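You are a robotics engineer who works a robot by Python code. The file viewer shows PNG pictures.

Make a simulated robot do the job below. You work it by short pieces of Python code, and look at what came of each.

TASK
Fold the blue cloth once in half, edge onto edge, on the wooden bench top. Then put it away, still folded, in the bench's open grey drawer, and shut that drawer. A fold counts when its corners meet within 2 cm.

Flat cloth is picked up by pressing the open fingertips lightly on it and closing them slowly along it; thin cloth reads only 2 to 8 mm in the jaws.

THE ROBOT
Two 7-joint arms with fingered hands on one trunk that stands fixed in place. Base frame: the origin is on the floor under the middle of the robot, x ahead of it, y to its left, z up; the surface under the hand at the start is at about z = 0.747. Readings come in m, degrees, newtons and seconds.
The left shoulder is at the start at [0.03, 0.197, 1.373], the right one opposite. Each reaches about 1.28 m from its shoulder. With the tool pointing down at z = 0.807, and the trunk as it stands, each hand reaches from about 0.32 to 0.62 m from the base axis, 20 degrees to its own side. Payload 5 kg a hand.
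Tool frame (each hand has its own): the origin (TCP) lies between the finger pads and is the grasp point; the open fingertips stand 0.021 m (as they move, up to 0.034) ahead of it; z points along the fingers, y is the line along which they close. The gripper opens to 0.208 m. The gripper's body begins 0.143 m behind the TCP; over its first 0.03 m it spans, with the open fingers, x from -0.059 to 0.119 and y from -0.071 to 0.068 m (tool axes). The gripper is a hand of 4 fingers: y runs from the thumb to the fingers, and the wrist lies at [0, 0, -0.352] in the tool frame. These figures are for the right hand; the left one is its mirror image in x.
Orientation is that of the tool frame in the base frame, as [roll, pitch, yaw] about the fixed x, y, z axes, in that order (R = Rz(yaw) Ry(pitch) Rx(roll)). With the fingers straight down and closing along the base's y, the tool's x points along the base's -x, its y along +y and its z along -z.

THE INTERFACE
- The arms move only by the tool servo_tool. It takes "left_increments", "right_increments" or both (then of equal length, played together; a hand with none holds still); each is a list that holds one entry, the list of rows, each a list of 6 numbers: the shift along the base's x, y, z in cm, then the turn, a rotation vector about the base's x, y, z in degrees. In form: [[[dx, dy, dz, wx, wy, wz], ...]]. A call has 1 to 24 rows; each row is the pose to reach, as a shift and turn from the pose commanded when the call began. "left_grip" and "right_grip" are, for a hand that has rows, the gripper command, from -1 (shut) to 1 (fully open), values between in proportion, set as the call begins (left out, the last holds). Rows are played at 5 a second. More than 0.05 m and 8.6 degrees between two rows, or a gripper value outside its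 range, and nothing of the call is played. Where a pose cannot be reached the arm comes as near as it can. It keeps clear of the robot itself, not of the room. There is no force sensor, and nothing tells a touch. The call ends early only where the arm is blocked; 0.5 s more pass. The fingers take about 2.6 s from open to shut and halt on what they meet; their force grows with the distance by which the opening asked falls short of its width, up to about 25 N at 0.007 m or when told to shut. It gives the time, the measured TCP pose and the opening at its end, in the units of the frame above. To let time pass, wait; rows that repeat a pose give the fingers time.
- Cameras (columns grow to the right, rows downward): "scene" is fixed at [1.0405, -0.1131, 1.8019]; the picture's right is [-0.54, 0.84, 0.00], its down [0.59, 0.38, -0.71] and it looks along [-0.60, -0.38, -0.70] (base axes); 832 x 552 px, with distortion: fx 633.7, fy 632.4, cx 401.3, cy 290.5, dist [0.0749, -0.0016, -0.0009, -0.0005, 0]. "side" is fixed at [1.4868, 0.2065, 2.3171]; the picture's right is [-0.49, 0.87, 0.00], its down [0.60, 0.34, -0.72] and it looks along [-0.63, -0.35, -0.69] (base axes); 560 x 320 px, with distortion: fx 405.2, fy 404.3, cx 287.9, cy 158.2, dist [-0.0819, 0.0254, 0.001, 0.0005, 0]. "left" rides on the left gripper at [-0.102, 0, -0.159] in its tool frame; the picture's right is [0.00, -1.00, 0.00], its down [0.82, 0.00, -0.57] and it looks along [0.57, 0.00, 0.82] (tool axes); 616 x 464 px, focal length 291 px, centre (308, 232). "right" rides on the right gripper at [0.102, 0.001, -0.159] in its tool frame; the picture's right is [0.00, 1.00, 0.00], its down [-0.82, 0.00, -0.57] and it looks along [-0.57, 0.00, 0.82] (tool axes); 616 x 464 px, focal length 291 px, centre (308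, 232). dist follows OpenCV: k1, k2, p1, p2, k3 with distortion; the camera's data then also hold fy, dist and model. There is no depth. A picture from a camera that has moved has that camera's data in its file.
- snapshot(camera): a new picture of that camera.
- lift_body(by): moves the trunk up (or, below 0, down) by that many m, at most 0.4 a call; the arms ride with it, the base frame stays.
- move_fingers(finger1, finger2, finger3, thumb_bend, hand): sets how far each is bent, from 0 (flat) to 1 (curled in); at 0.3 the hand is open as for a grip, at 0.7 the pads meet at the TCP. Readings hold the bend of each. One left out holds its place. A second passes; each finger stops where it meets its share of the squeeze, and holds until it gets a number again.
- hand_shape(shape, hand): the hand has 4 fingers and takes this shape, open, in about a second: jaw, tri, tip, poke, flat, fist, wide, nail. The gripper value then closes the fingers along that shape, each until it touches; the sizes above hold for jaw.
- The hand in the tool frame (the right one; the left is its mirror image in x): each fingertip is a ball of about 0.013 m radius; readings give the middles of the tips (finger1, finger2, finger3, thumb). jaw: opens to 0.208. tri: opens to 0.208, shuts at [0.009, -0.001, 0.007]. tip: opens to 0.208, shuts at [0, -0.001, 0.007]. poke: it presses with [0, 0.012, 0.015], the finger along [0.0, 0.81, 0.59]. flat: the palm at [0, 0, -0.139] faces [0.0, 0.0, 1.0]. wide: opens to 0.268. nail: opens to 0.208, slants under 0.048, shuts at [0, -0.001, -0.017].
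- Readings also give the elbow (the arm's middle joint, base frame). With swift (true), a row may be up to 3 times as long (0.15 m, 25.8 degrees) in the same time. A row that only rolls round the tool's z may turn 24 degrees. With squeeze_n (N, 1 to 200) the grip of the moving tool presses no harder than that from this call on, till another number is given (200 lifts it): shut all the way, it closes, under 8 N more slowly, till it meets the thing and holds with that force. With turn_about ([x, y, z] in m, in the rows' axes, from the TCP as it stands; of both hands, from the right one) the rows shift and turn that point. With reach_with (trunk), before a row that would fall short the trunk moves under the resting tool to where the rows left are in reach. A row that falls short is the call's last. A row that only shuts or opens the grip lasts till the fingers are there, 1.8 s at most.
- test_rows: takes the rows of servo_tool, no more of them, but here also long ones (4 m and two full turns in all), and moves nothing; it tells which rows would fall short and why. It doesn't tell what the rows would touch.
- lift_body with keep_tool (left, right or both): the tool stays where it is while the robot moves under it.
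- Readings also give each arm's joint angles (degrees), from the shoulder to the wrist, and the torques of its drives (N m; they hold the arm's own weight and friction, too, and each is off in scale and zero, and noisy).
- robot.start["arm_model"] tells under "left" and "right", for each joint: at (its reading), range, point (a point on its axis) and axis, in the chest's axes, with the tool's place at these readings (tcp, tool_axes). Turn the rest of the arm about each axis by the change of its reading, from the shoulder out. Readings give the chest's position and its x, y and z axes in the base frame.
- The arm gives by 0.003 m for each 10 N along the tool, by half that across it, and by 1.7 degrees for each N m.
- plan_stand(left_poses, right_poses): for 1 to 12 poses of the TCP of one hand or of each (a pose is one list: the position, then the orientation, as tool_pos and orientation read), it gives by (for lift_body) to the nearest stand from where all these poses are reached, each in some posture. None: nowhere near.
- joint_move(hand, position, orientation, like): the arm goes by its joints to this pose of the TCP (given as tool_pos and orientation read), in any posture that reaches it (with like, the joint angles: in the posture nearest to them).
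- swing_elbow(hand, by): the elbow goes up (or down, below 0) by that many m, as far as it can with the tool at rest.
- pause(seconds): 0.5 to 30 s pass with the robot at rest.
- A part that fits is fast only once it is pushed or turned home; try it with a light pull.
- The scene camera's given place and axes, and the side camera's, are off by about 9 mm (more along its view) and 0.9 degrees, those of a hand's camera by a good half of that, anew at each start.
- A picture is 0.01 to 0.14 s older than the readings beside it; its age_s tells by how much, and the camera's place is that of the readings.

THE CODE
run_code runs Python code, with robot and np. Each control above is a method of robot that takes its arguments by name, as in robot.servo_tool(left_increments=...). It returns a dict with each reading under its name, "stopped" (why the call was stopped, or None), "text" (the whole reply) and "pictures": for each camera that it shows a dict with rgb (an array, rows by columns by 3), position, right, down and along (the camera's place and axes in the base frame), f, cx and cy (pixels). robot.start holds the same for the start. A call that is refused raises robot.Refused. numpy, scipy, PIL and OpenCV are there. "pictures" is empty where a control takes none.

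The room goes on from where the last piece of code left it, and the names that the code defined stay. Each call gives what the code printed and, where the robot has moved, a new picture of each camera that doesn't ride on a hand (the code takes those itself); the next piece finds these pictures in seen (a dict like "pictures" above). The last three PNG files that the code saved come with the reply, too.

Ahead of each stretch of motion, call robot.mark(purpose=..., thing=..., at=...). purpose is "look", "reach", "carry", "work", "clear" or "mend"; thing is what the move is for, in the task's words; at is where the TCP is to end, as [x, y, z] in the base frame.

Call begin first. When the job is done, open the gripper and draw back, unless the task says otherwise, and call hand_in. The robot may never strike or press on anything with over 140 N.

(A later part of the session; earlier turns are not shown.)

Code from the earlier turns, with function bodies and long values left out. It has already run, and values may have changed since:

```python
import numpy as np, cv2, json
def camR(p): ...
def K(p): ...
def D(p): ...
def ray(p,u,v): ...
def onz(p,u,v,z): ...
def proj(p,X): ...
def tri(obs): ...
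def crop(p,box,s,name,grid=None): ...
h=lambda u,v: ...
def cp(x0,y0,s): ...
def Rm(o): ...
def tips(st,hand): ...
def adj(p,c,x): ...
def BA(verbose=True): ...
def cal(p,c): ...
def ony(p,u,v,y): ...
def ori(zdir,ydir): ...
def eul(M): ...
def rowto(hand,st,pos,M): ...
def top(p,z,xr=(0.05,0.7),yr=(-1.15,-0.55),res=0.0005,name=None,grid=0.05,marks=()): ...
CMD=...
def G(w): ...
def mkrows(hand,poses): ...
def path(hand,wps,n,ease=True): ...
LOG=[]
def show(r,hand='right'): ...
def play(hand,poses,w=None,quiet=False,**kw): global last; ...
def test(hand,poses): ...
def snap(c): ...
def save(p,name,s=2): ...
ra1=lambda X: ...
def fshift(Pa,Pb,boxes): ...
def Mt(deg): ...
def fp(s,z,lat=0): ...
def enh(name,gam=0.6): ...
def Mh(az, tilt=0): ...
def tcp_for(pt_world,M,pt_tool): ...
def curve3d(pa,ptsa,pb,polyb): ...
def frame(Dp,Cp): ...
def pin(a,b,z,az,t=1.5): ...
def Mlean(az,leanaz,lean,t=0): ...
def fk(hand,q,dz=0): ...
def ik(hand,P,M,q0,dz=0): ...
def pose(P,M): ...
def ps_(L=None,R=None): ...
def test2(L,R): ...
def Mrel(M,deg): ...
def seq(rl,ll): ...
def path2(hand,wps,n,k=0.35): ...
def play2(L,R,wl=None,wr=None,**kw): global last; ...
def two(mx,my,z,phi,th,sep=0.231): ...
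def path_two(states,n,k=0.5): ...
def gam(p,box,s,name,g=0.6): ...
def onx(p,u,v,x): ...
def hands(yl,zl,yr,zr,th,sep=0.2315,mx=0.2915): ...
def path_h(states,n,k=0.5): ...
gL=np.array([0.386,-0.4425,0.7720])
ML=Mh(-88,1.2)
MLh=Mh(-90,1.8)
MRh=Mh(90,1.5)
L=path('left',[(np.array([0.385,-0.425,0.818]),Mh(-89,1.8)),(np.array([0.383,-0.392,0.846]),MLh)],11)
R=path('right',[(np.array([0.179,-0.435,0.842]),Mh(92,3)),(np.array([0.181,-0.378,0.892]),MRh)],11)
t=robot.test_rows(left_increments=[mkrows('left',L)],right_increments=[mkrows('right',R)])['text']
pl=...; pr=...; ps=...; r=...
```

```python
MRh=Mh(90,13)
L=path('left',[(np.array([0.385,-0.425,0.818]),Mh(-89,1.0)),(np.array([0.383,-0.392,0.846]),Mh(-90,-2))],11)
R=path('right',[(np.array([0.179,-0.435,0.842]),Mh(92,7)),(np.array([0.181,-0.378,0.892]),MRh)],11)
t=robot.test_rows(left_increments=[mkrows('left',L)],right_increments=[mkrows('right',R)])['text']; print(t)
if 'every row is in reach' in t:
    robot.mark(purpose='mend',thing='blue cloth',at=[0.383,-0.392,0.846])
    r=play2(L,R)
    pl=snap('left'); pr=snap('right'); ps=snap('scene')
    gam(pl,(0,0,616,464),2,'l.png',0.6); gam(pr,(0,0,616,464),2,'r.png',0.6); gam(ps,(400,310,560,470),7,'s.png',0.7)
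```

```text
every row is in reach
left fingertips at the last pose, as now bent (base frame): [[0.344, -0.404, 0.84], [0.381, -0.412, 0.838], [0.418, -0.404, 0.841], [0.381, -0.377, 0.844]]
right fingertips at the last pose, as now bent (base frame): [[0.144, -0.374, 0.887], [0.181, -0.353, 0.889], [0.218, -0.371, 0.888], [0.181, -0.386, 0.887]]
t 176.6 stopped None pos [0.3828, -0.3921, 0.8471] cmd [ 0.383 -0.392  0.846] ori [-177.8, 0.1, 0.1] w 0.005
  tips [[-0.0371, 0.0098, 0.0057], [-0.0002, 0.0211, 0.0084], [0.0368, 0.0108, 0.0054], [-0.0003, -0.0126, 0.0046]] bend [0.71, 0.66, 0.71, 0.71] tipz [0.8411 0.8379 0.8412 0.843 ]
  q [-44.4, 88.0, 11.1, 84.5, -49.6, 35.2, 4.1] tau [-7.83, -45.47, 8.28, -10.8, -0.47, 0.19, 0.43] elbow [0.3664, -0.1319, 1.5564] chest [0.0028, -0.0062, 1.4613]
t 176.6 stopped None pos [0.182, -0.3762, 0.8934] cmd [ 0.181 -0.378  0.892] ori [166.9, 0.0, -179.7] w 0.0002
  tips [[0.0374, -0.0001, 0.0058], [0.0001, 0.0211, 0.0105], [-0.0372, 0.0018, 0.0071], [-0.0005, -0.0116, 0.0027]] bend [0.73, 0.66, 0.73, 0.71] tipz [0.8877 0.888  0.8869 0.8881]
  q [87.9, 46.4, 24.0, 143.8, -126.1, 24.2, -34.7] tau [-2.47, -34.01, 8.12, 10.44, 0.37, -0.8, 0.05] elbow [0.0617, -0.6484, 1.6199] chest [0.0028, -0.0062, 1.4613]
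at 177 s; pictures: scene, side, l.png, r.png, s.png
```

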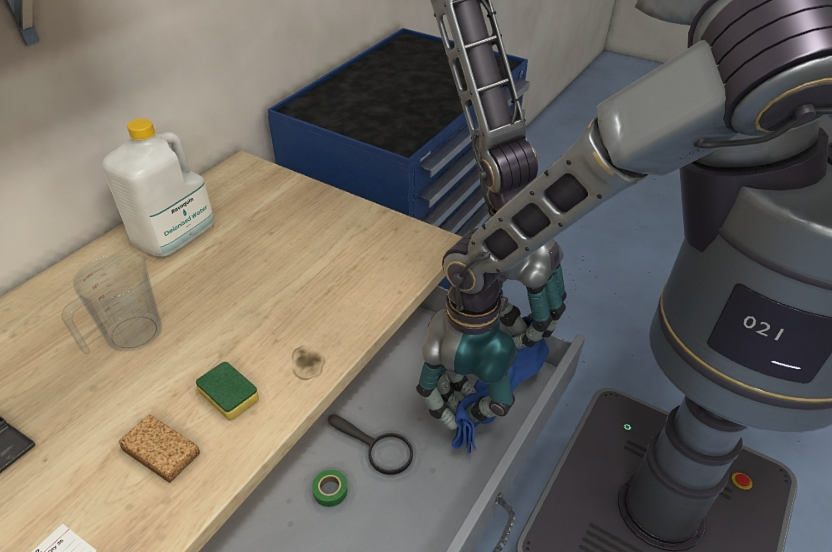

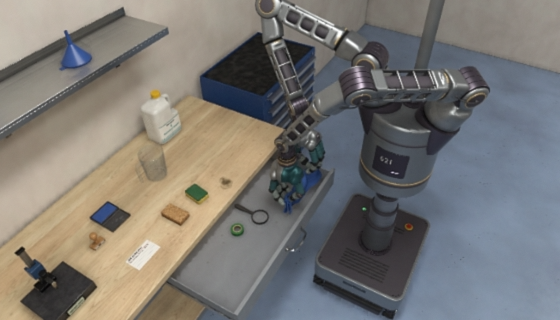

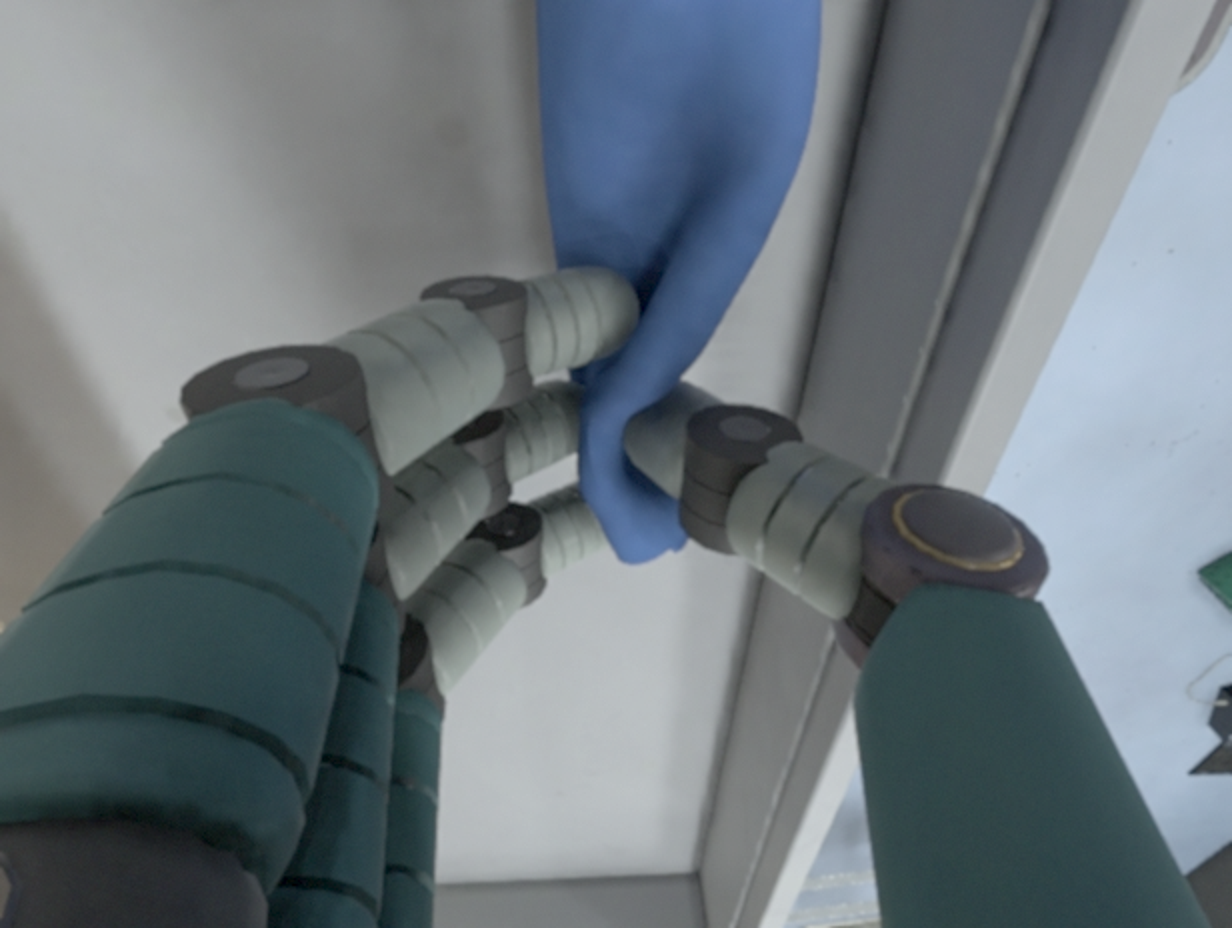

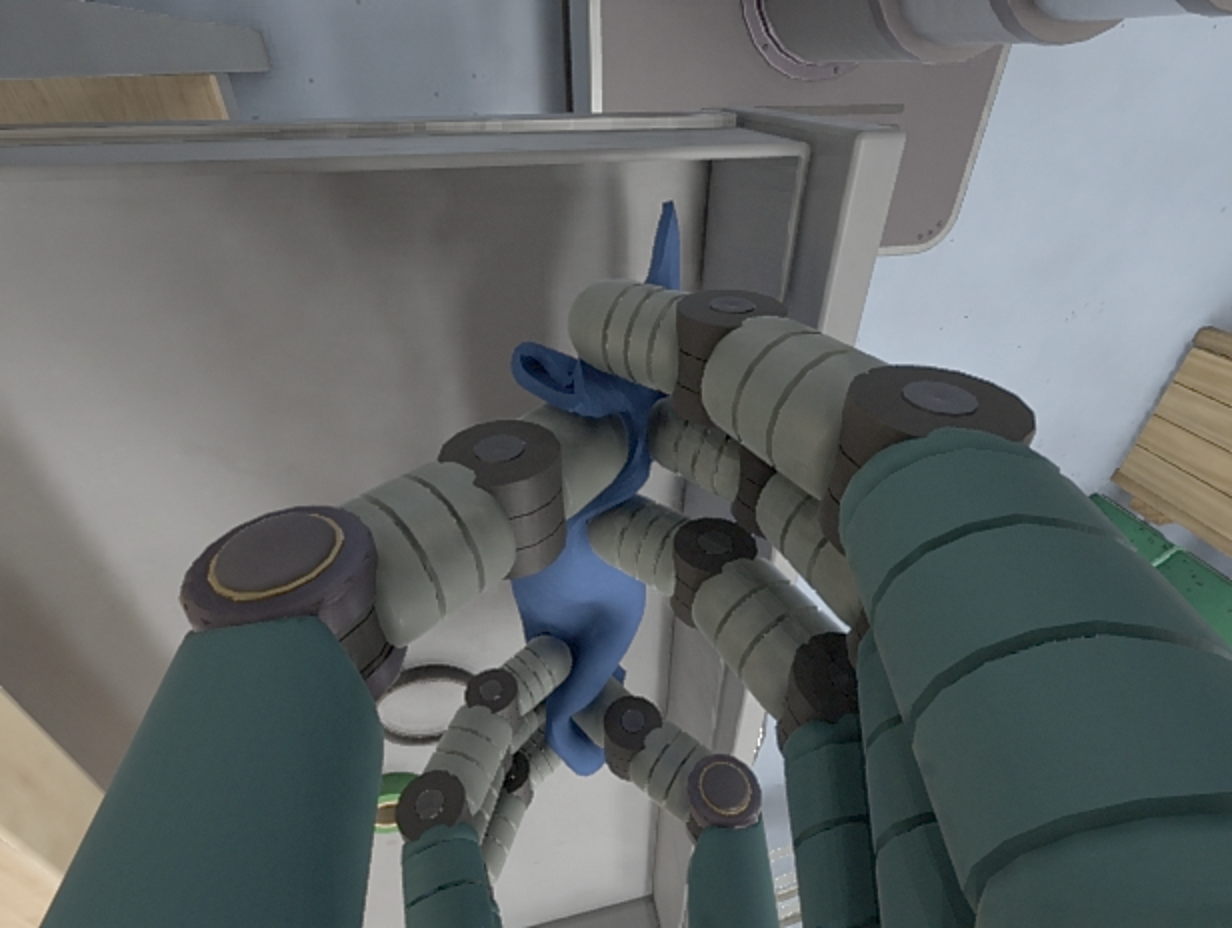

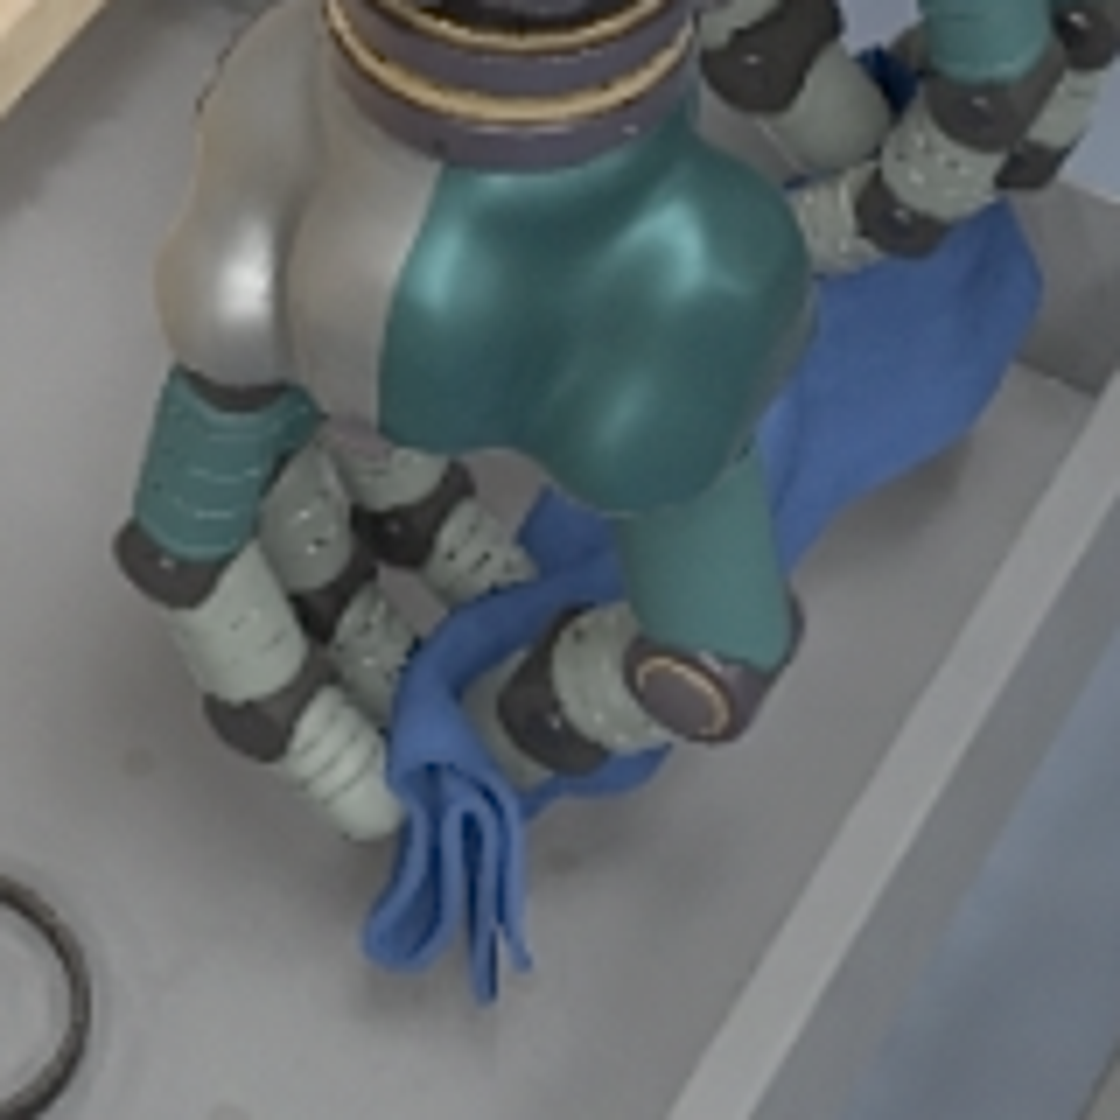

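```python
gam(pr,(245,90,365,290),6,'a.png',0.5); gam(ps,(495,310,565,400),13,'b.png',0.55); pd=snap('side'); gam(pd,(280,150,340,215),16,'c.png',0.6)
pc=cal(pr,'right'); sc=cal(ps,'scene'); s7_=cp(400,310,7)
for uv in [(1042,290),(1005,200),(980,410)]: print(uv,tri([(sc,*s7_(*uv)),(pc,*h(668,203))]))
```

```text
(1042, 290) (array([ 0.1307, -0.3352,  0.8042]), [0.0006, 0.0006])
(1005, 200) (array([ 0.1269, -0.3483,  0.8328]), [0.0039, 0.0039])
(980, 410) (array([ 0.1427, -0.332 ,  0.7635]), [0.0096, 0.0096])
at 177 s; pictures: a.png, b.png, c.png
```

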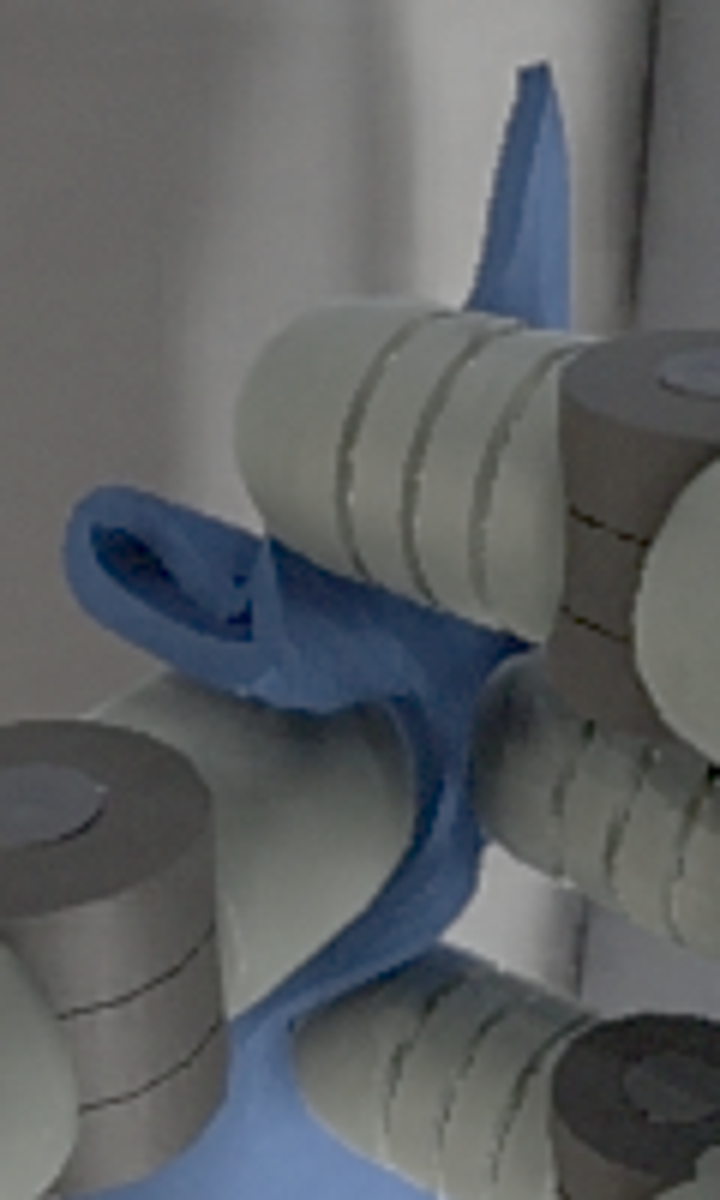

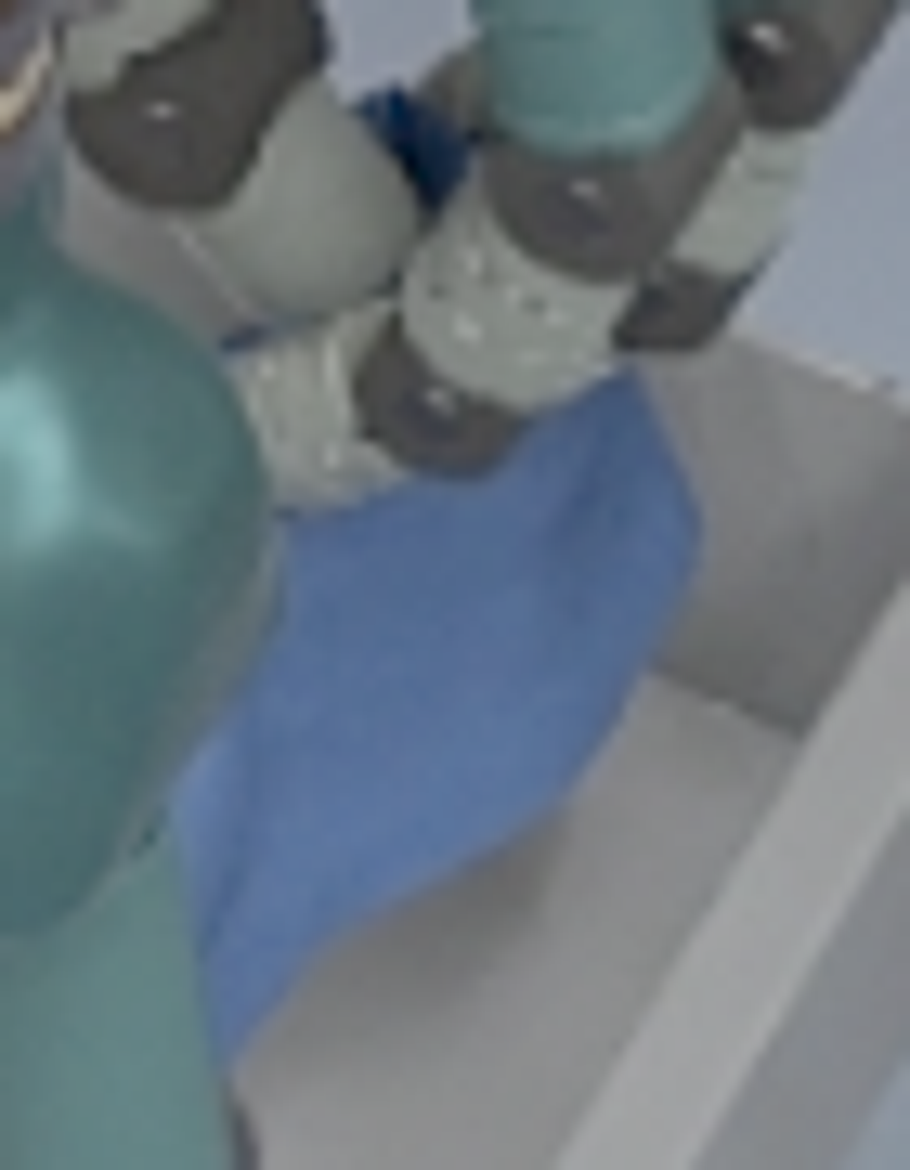

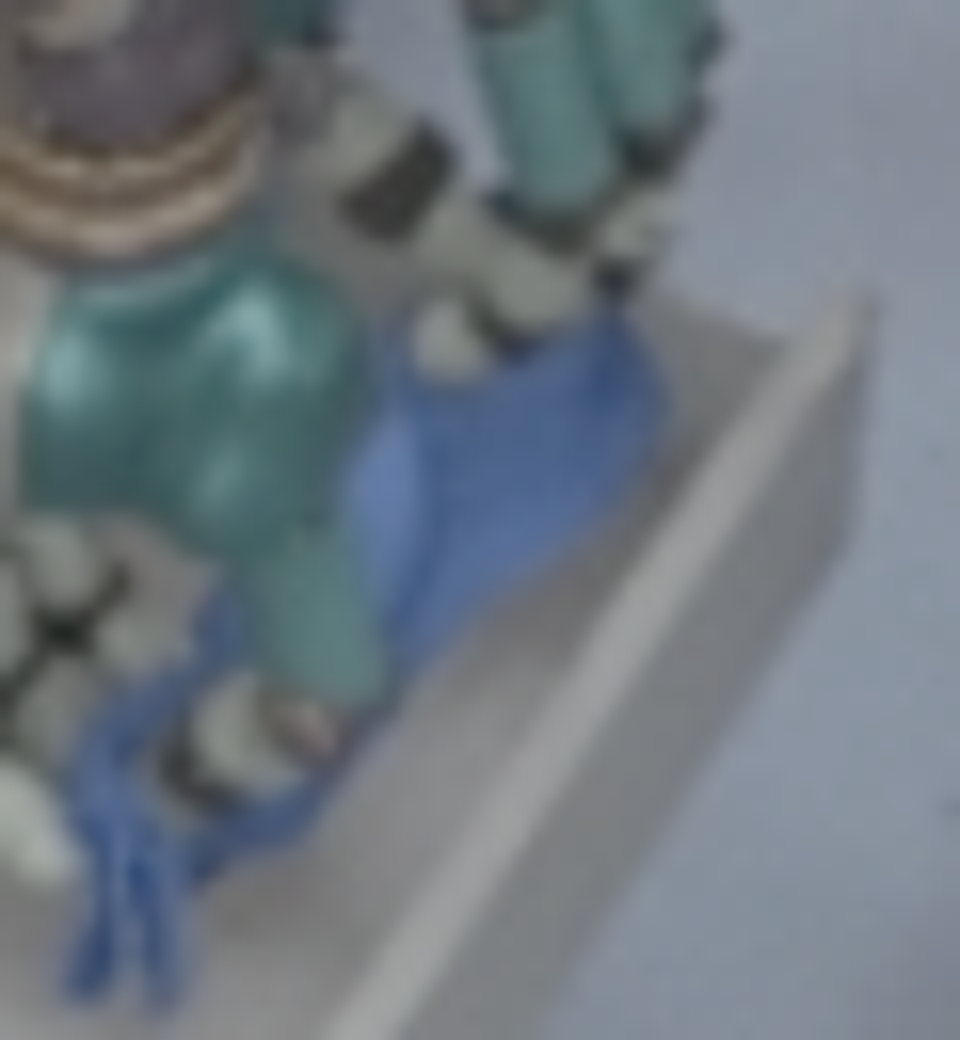

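```python
robot.mark(purpose='mend',thing='blue cloth',at=list(CMD['right'][0]))
r=robot.move_fingers(finger1=0.55,finger3=0.62,hand='right'); last=r; LOG.append(r); show(r,'right')
pr=snap('right'); ps=snap('scene')
gam(pr,(0,0,616,464),2,'r.png',0.6); gam(pr,(245,90,405,290),6,'a.png',0.5); gam(ps,(400,310,560,470),7,'s.png',0.7)
```

```text
t 178.2 stopped None pos [0.1822, -0.3759, 0.8938] cmd [ 0.181 -0.378  0.892] ori [166.9, 0.0, -179.8] w 0.0281
  tips [[0.0367, 0.0117, 0.0058], [-0.0004, 0.0219, 0.0101], [-0.0368, 0.0166, 0.0058], [-0.0001, -0.0102, 0.0035]] bend [0.71, 0.66, 0.69, 0.71] tipz [0.8908 0.8889 0.8919 0.8881]
  q [87.9, 46.4, 24.1, 143.8, -126.2, 24.2, -34.6] tau [-2.6, -33.34, 7.76, 9.71, 0.42, -0.8, 0.08] elbow [0.0617, -0.6484, 1.6199] chest [0.0029, -0.0059, 1.4613]
at 178 s; pictures: scene, side, r.png, a.png, s.png
```

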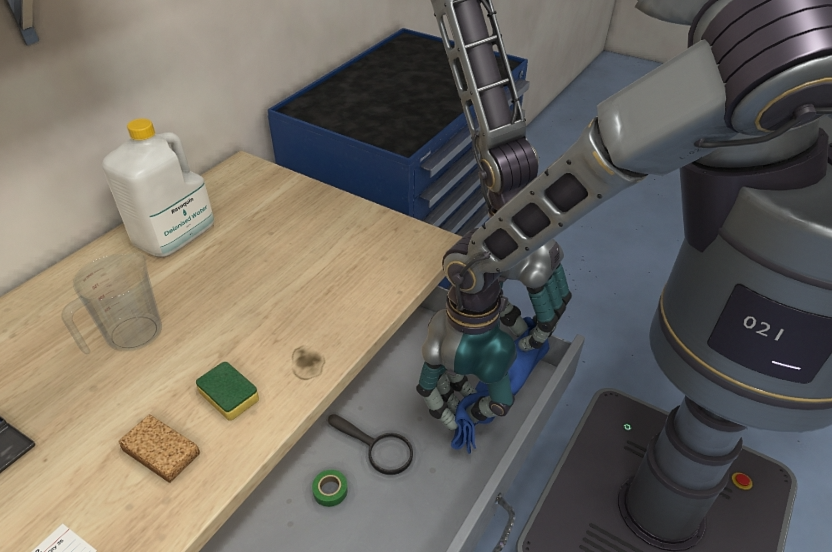

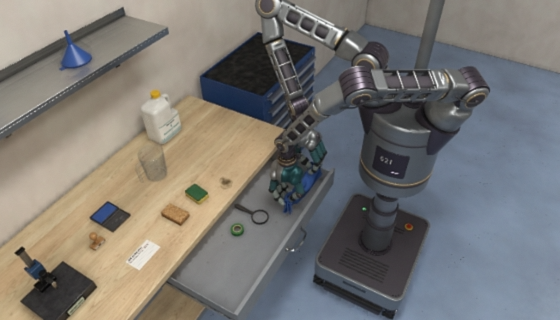

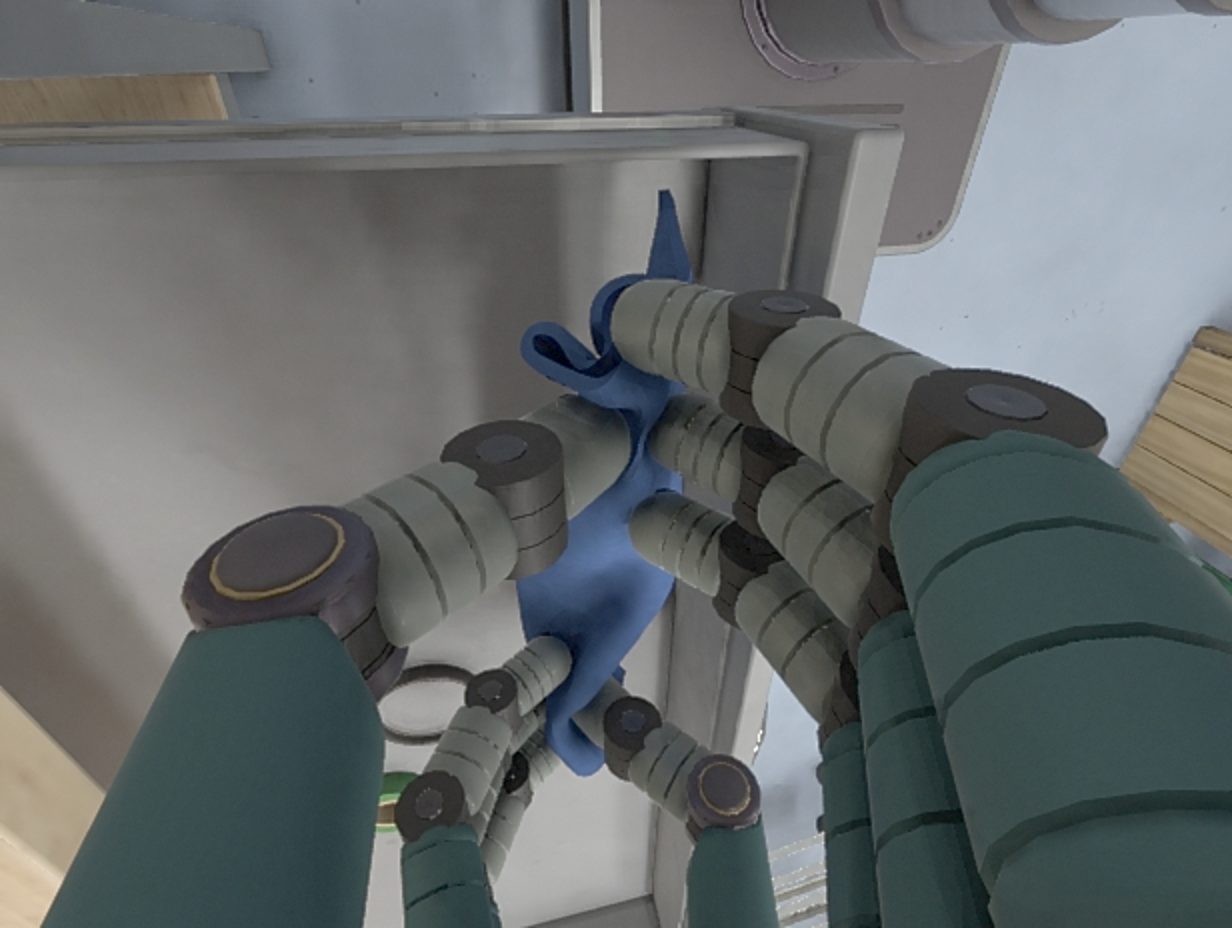

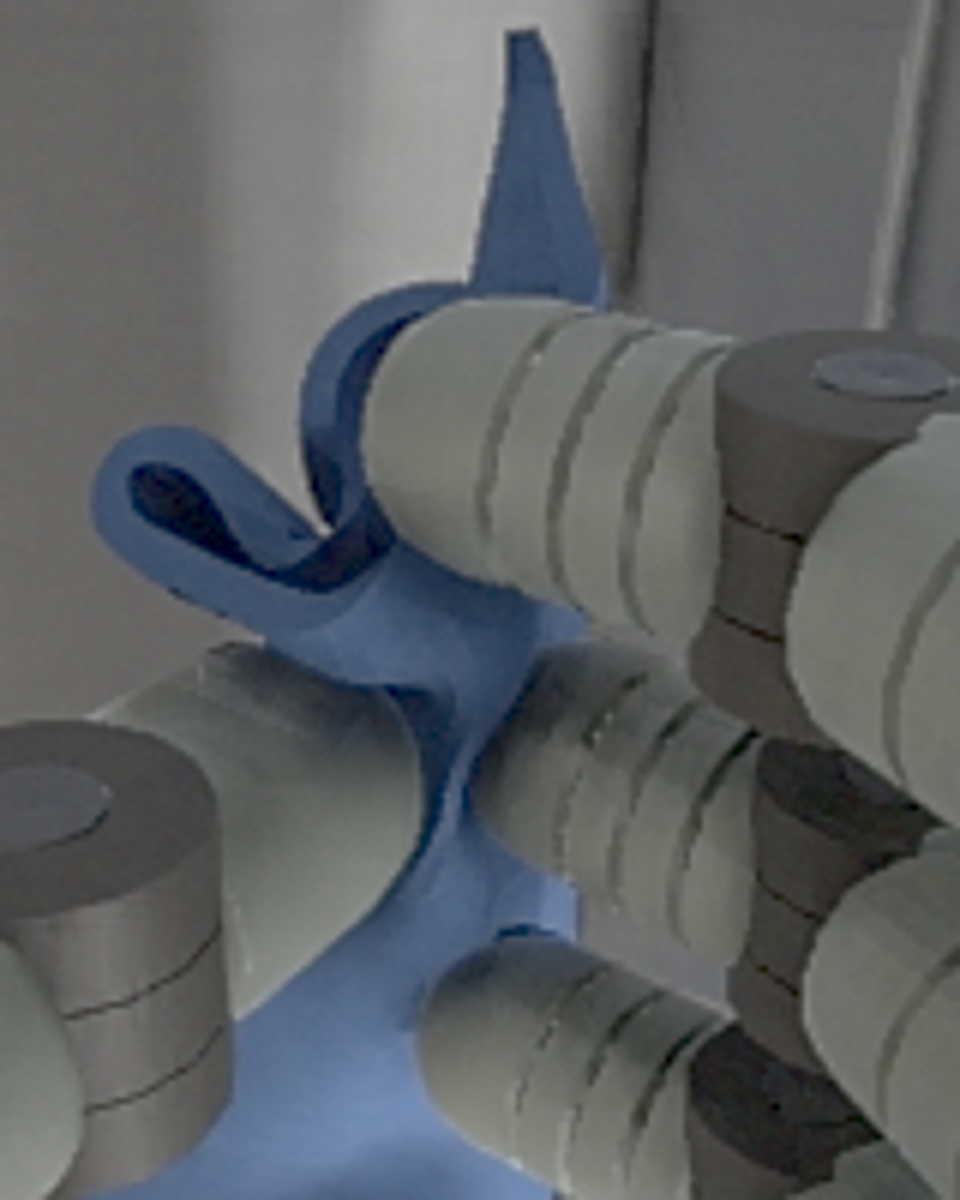

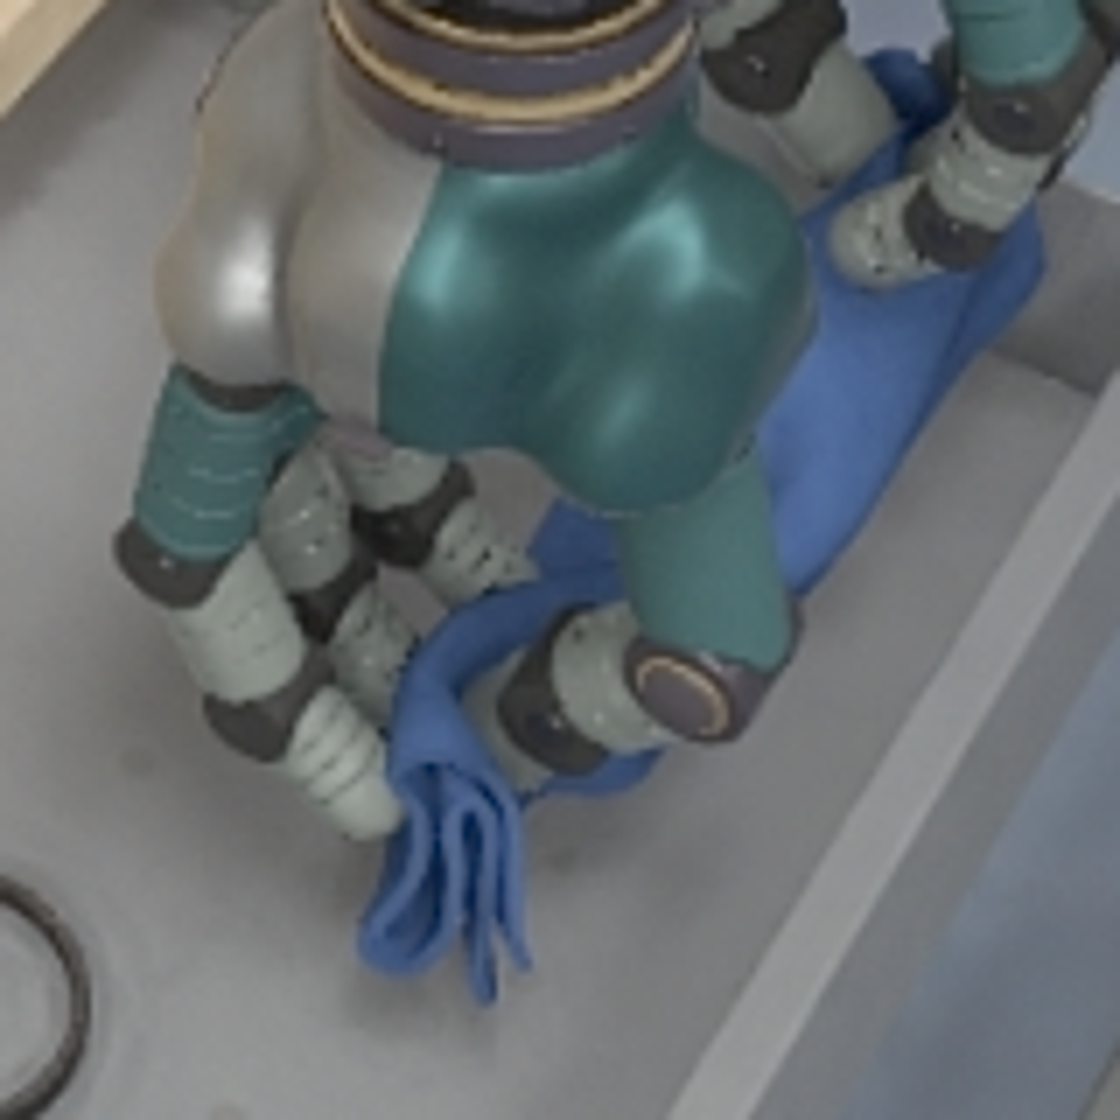

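```python
x=robot.snapshot(camera='right'); print(x['text'][:900]); pr=x['pictures']['right']; gam(pr,(0,0,616,464),2,'r.png',0.6)
print(last['text'])
for lean in (10,16):
    L=[(np.array([0.375,-0.48,0.99]),Mh(-90,6)),(np.array([0.365,-0.60,0.975]),Mh(-90,lean)),(np.array([0.365,-0.68,0.965]),Mh(-90,lean+5))]
    R=[(np.array([0.172,-0.48,0.97]),Mh(90,6)),(np.array([0.162,-0.598,0.925]),Mh(90,0)),(np.array([0.162,-0.68,0.925]),Mh(90,0))]
    test2(L,R)
    print(ik('left',L[-1][0],L[-1][1],np.array([-65,100,20,40,-35,60,0.]),0.09))
```

```text
taken
t: 178.2
left_tool_pos: [0.3832, -0.3921, 0.8476]
left_orientation: [-177.8, 0.1, 0.0]
left_width: 0.005
left_shape: jaw
left_bend: [0.71, 0.66, 0.71, 0.71]
left_fingertips: [[-0.0371, 0.0098, 0.0057], [-0.0002, 0.0211, 0.0084], [0.0368, 0.0108, 0.0054], [-0.0003, -0.0126, 0.0046]]
left_joint angles: [-44.4, 87.9, 11.1, 84.5, -49.6, 35.2, 4.1]
left_joint torques: [-8.27, -45.59, 7.86, -10.85, -0.37, 0.17, 0.41]
left_elbow: [0.3664, -0.1319, 1.5564]
right_tool_pos: [0.1822, -0.3759, 0.8938]
right_orientation: [166.9, 0.0, -179.8]
right_width: 0.0281
right_shape: fingers
right_bend: [0.71, 0.66, 0.69, 0.71]
right_fingertips: [[0.0367, 0.0117, 0.0058], [-0.0004, 0.0219, 0.0101], [-0.0368, 0.0166, 0.0058], [-0.0001, -0.0102, 0.0035]]
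right_joint angles: [87.9, 46.4, 24.1, 143.8, -126.2, 24.2, -34.6]
right_joint torques: [-2.6, -33.34, 7.76, 9.71, 0.42, -0.8, 0.08]
right_elbow: [0.0617, -0.6484, 1.6199]
trunk travel left (down, up): [-0.315, 0.175]
chest position: [0.0029, -0.0059, 1.4613]
chest axes: [[1.0, 0.0, -0.0022], [0.0, 1.0, 0.0037], [0.0022, -0.0037, 1.0]]
every row is in reach
left fingertips at the last pose, as now bent (base frame): [[0.326, -0.691, 0.962], [0.363, -0.702, 0.962], [0.4, -0.691, 0.964], [0.363, -0.668, 0.958]]
right fingertips at the last pose, as now bent (base frame): [[0.125, -0.626, 0.918], [0.162, -0.655, 0.916], [0.199, -0.644, 0.917], [0.162, -0.687, 0.923]]
(array([-53.8647,  96.2927,  21.7864,  50.7962, -37.543 ,  43.309 ,  -7.7263]), np.float64(0.0012984983894685524))
every row is in reach
left fingertips at the last pose, as now bent (base frame): [[0.326, -0.691, 0.964], [0.363, -0.702, 0.965], [0.4, -0.691, 0.965], [0.363, -0.669, 0.957]]
right fingertips at the last pose, as now bent (base frame): [[0.125, -0.626, 0.918], [0.162, -0.655, 0.916], [0.199, -0.644, 0.917], [0.162, -0.687, 0.923]]
(array([-51.305 ,  92.8806,  20.6772,  60.3531, -39.9124,  32.2171,  -4.7696]), np.float64(0.0020355132025013296))
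at 181 s; pictures: scene, side, r.png
```

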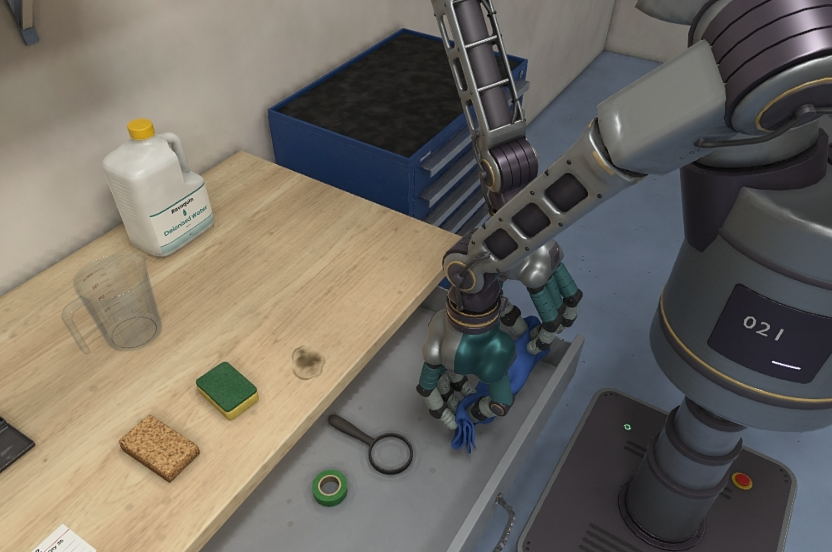

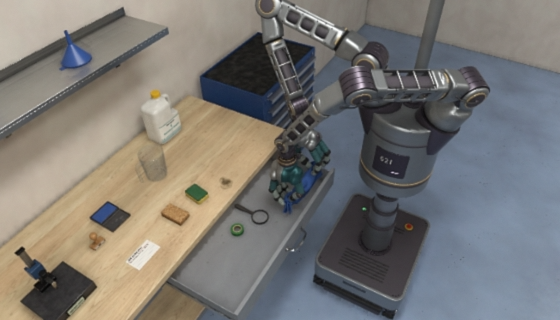

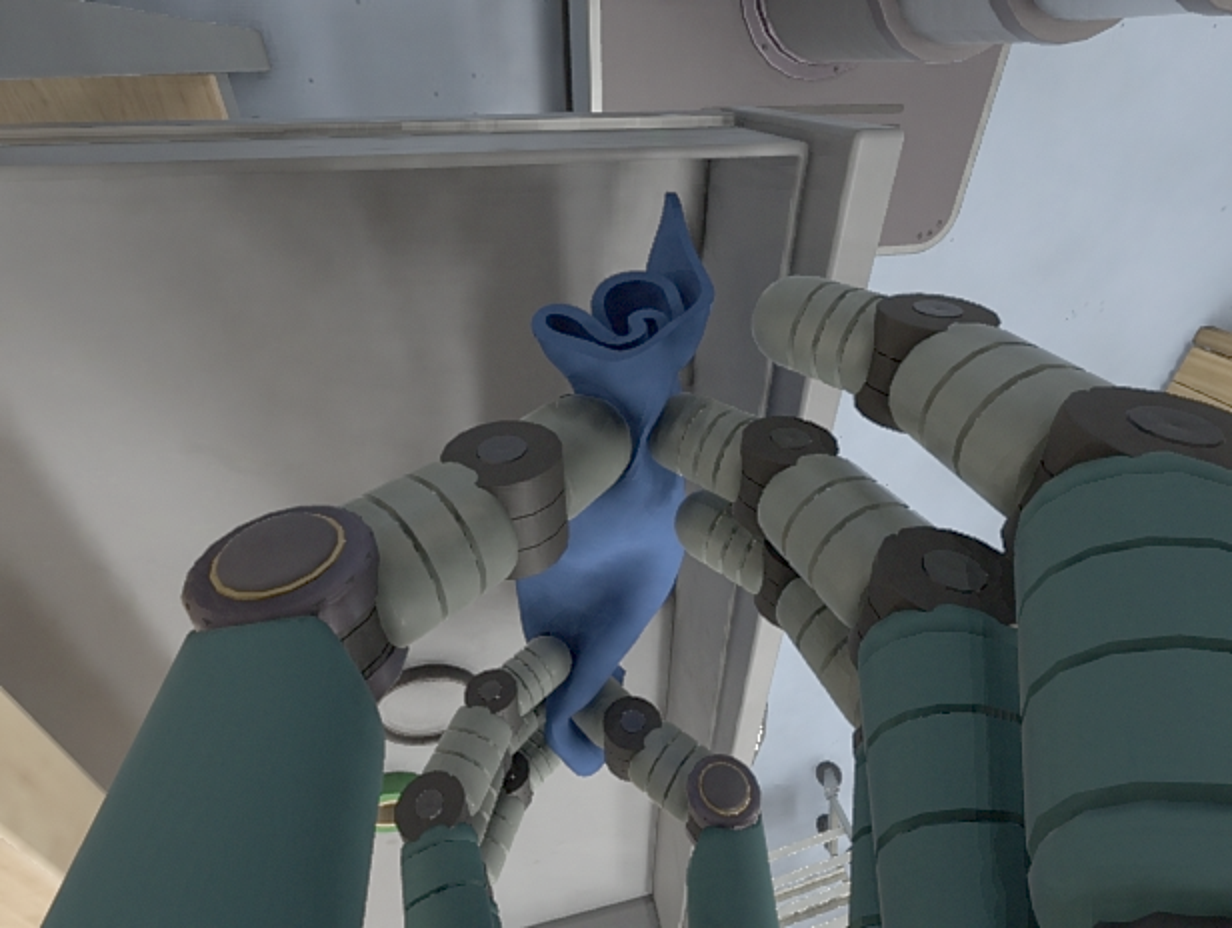

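```python
import inspect
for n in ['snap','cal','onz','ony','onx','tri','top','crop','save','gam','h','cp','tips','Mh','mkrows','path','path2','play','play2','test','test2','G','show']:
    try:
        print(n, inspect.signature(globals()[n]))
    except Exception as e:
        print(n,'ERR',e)
print(CMD)
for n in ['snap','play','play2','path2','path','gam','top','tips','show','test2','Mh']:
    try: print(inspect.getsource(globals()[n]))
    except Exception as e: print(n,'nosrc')
ps=snap('scene'); pr=snap('right'); pl=snap('left')
print(type(ps), ps.keys() if hasattr(ps,'keys') else '')
from PIL import Image
Image.fromarray(ps['rgb']).resize((1664,1104),Image.LANCZOS).save('s.png')
Image.fromarray(pr['rgb']).resize((1232,928),Image.LANCZOS).save('r.png')
Image.fromarray(pl['rgb']).resize((1232,928),Image.LANCZOS).save('l.png')
```

```text
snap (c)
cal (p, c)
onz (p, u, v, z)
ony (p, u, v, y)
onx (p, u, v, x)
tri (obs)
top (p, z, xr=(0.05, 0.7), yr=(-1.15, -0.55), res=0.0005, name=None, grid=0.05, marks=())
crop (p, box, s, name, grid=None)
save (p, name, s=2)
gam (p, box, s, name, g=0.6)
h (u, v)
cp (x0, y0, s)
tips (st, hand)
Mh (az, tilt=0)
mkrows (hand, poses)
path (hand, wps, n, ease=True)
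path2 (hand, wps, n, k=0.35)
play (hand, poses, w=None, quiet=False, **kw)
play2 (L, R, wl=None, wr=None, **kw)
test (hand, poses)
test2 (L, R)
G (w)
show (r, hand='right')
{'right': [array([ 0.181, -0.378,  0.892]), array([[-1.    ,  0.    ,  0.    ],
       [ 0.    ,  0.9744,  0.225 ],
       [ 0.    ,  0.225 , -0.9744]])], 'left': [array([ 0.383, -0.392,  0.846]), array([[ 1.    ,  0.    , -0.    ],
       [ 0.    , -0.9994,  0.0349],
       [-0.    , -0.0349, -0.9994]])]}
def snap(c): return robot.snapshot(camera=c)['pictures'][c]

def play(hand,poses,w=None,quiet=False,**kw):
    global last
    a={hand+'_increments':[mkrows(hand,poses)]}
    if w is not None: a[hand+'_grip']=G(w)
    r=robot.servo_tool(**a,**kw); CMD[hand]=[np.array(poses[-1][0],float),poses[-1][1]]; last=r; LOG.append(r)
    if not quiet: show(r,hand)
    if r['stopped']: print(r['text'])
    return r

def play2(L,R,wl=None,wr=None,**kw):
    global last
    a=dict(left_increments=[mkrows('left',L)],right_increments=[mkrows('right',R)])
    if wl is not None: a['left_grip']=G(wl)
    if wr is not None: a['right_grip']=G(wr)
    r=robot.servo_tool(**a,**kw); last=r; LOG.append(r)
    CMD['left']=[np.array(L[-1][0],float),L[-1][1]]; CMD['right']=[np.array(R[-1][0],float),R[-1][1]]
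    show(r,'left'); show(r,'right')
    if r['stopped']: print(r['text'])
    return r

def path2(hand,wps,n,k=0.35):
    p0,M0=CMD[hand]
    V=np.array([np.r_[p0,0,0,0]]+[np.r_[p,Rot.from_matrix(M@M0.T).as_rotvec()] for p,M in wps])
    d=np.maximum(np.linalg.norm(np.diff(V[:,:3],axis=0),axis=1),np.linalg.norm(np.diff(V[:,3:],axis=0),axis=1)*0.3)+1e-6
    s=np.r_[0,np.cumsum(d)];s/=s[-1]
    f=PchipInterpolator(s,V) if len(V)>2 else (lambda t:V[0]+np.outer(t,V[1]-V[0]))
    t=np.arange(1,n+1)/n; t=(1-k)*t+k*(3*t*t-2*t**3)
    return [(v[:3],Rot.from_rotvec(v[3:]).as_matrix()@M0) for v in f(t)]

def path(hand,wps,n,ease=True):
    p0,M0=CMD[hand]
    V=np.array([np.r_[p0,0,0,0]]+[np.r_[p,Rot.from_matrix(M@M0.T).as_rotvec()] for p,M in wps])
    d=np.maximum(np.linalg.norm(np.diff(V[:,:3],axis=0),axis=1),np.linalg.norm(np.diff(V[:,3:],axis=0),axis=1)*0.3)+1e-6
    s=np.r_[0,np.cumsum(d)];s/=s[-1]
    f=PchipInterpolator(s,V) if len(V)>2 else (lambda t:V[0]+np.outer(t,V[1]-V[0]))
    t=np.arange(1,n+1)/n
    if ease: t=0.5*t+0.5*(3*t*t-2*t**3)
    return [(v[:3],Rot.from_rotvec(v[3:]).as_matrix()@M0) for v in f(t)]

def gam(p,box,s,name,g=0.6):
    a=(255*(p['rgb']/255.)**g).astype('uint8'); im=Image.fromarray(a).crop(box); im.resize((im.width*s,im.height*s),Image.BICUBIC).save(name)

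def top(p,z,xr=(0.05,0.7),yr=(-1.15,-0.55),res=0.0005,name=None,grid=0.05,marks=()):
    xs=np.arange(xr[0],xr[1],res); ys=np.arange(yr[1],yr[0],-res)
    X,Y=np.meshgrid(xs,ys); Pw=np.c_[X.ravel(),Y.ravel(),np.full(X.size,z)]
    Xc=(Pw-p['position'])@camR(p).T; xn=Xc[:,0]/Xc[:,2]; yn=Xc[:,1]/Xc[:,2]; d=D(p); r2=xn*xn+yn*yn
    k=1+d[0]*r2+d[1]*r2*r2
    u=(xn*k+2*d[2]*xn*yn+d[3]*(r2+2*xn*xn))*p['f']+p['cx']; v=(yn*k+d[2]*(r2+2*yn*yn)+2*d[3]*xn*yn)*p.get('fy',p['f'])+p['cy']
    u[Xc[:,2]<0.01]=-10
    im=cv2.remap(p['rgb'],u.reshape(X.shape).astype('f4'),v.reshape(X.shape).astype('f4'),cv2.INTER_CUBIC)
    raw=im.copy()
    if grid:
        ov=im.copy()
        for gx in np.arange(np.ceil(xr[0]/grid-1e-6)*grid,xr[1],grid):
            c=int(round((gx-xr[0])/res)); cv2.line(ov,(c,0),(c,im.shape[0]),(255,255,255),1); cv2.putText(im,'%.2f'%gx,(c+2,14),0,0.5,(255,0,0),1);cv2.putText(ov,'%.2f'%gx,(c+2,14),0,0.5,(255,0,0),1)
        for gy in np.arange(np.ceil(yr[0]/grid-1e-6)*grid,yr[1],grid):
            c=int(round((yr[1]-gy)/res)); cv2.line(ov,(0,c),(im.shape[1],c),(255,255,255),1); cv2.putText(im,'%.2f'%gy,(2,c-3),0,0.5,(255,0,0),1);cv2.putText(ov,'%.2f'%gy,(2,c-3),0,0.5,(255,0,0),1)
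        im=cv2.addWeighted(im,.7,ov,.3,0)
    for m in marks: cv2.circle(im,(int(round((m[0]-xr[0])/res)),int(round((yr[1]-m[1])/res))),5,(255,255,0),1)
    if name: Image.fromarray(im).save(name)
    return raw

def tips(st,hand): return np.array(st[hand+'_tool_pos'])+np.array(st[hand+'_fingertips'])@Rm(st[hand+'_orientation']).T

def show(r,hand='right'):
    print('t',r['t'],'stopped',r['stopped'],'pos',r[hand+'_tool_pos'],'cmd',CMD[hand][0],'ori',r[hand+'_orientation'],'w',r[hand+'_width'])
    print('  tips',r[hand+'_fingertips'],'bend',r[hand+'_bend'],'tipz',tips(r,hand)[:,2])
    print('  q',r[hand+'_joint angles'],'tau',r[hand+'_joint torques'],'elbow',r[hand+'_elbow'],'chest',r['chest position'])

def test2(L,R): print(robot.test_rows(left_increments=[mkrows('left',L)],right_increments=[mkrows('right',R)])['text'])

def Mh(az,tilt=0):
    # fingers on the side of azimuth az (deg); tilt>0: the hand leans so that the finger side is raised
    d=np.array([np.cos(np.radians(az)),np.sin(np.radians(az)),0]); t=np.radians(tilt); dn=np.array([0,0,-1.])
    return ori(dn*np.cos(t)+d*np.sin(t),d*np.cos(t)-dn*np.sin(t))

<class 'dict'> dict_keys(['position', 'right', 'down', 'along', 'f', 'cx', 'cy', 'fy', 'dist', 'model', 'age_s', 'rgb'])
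at 181 s; pictures: s.png, r.png, l.png
```

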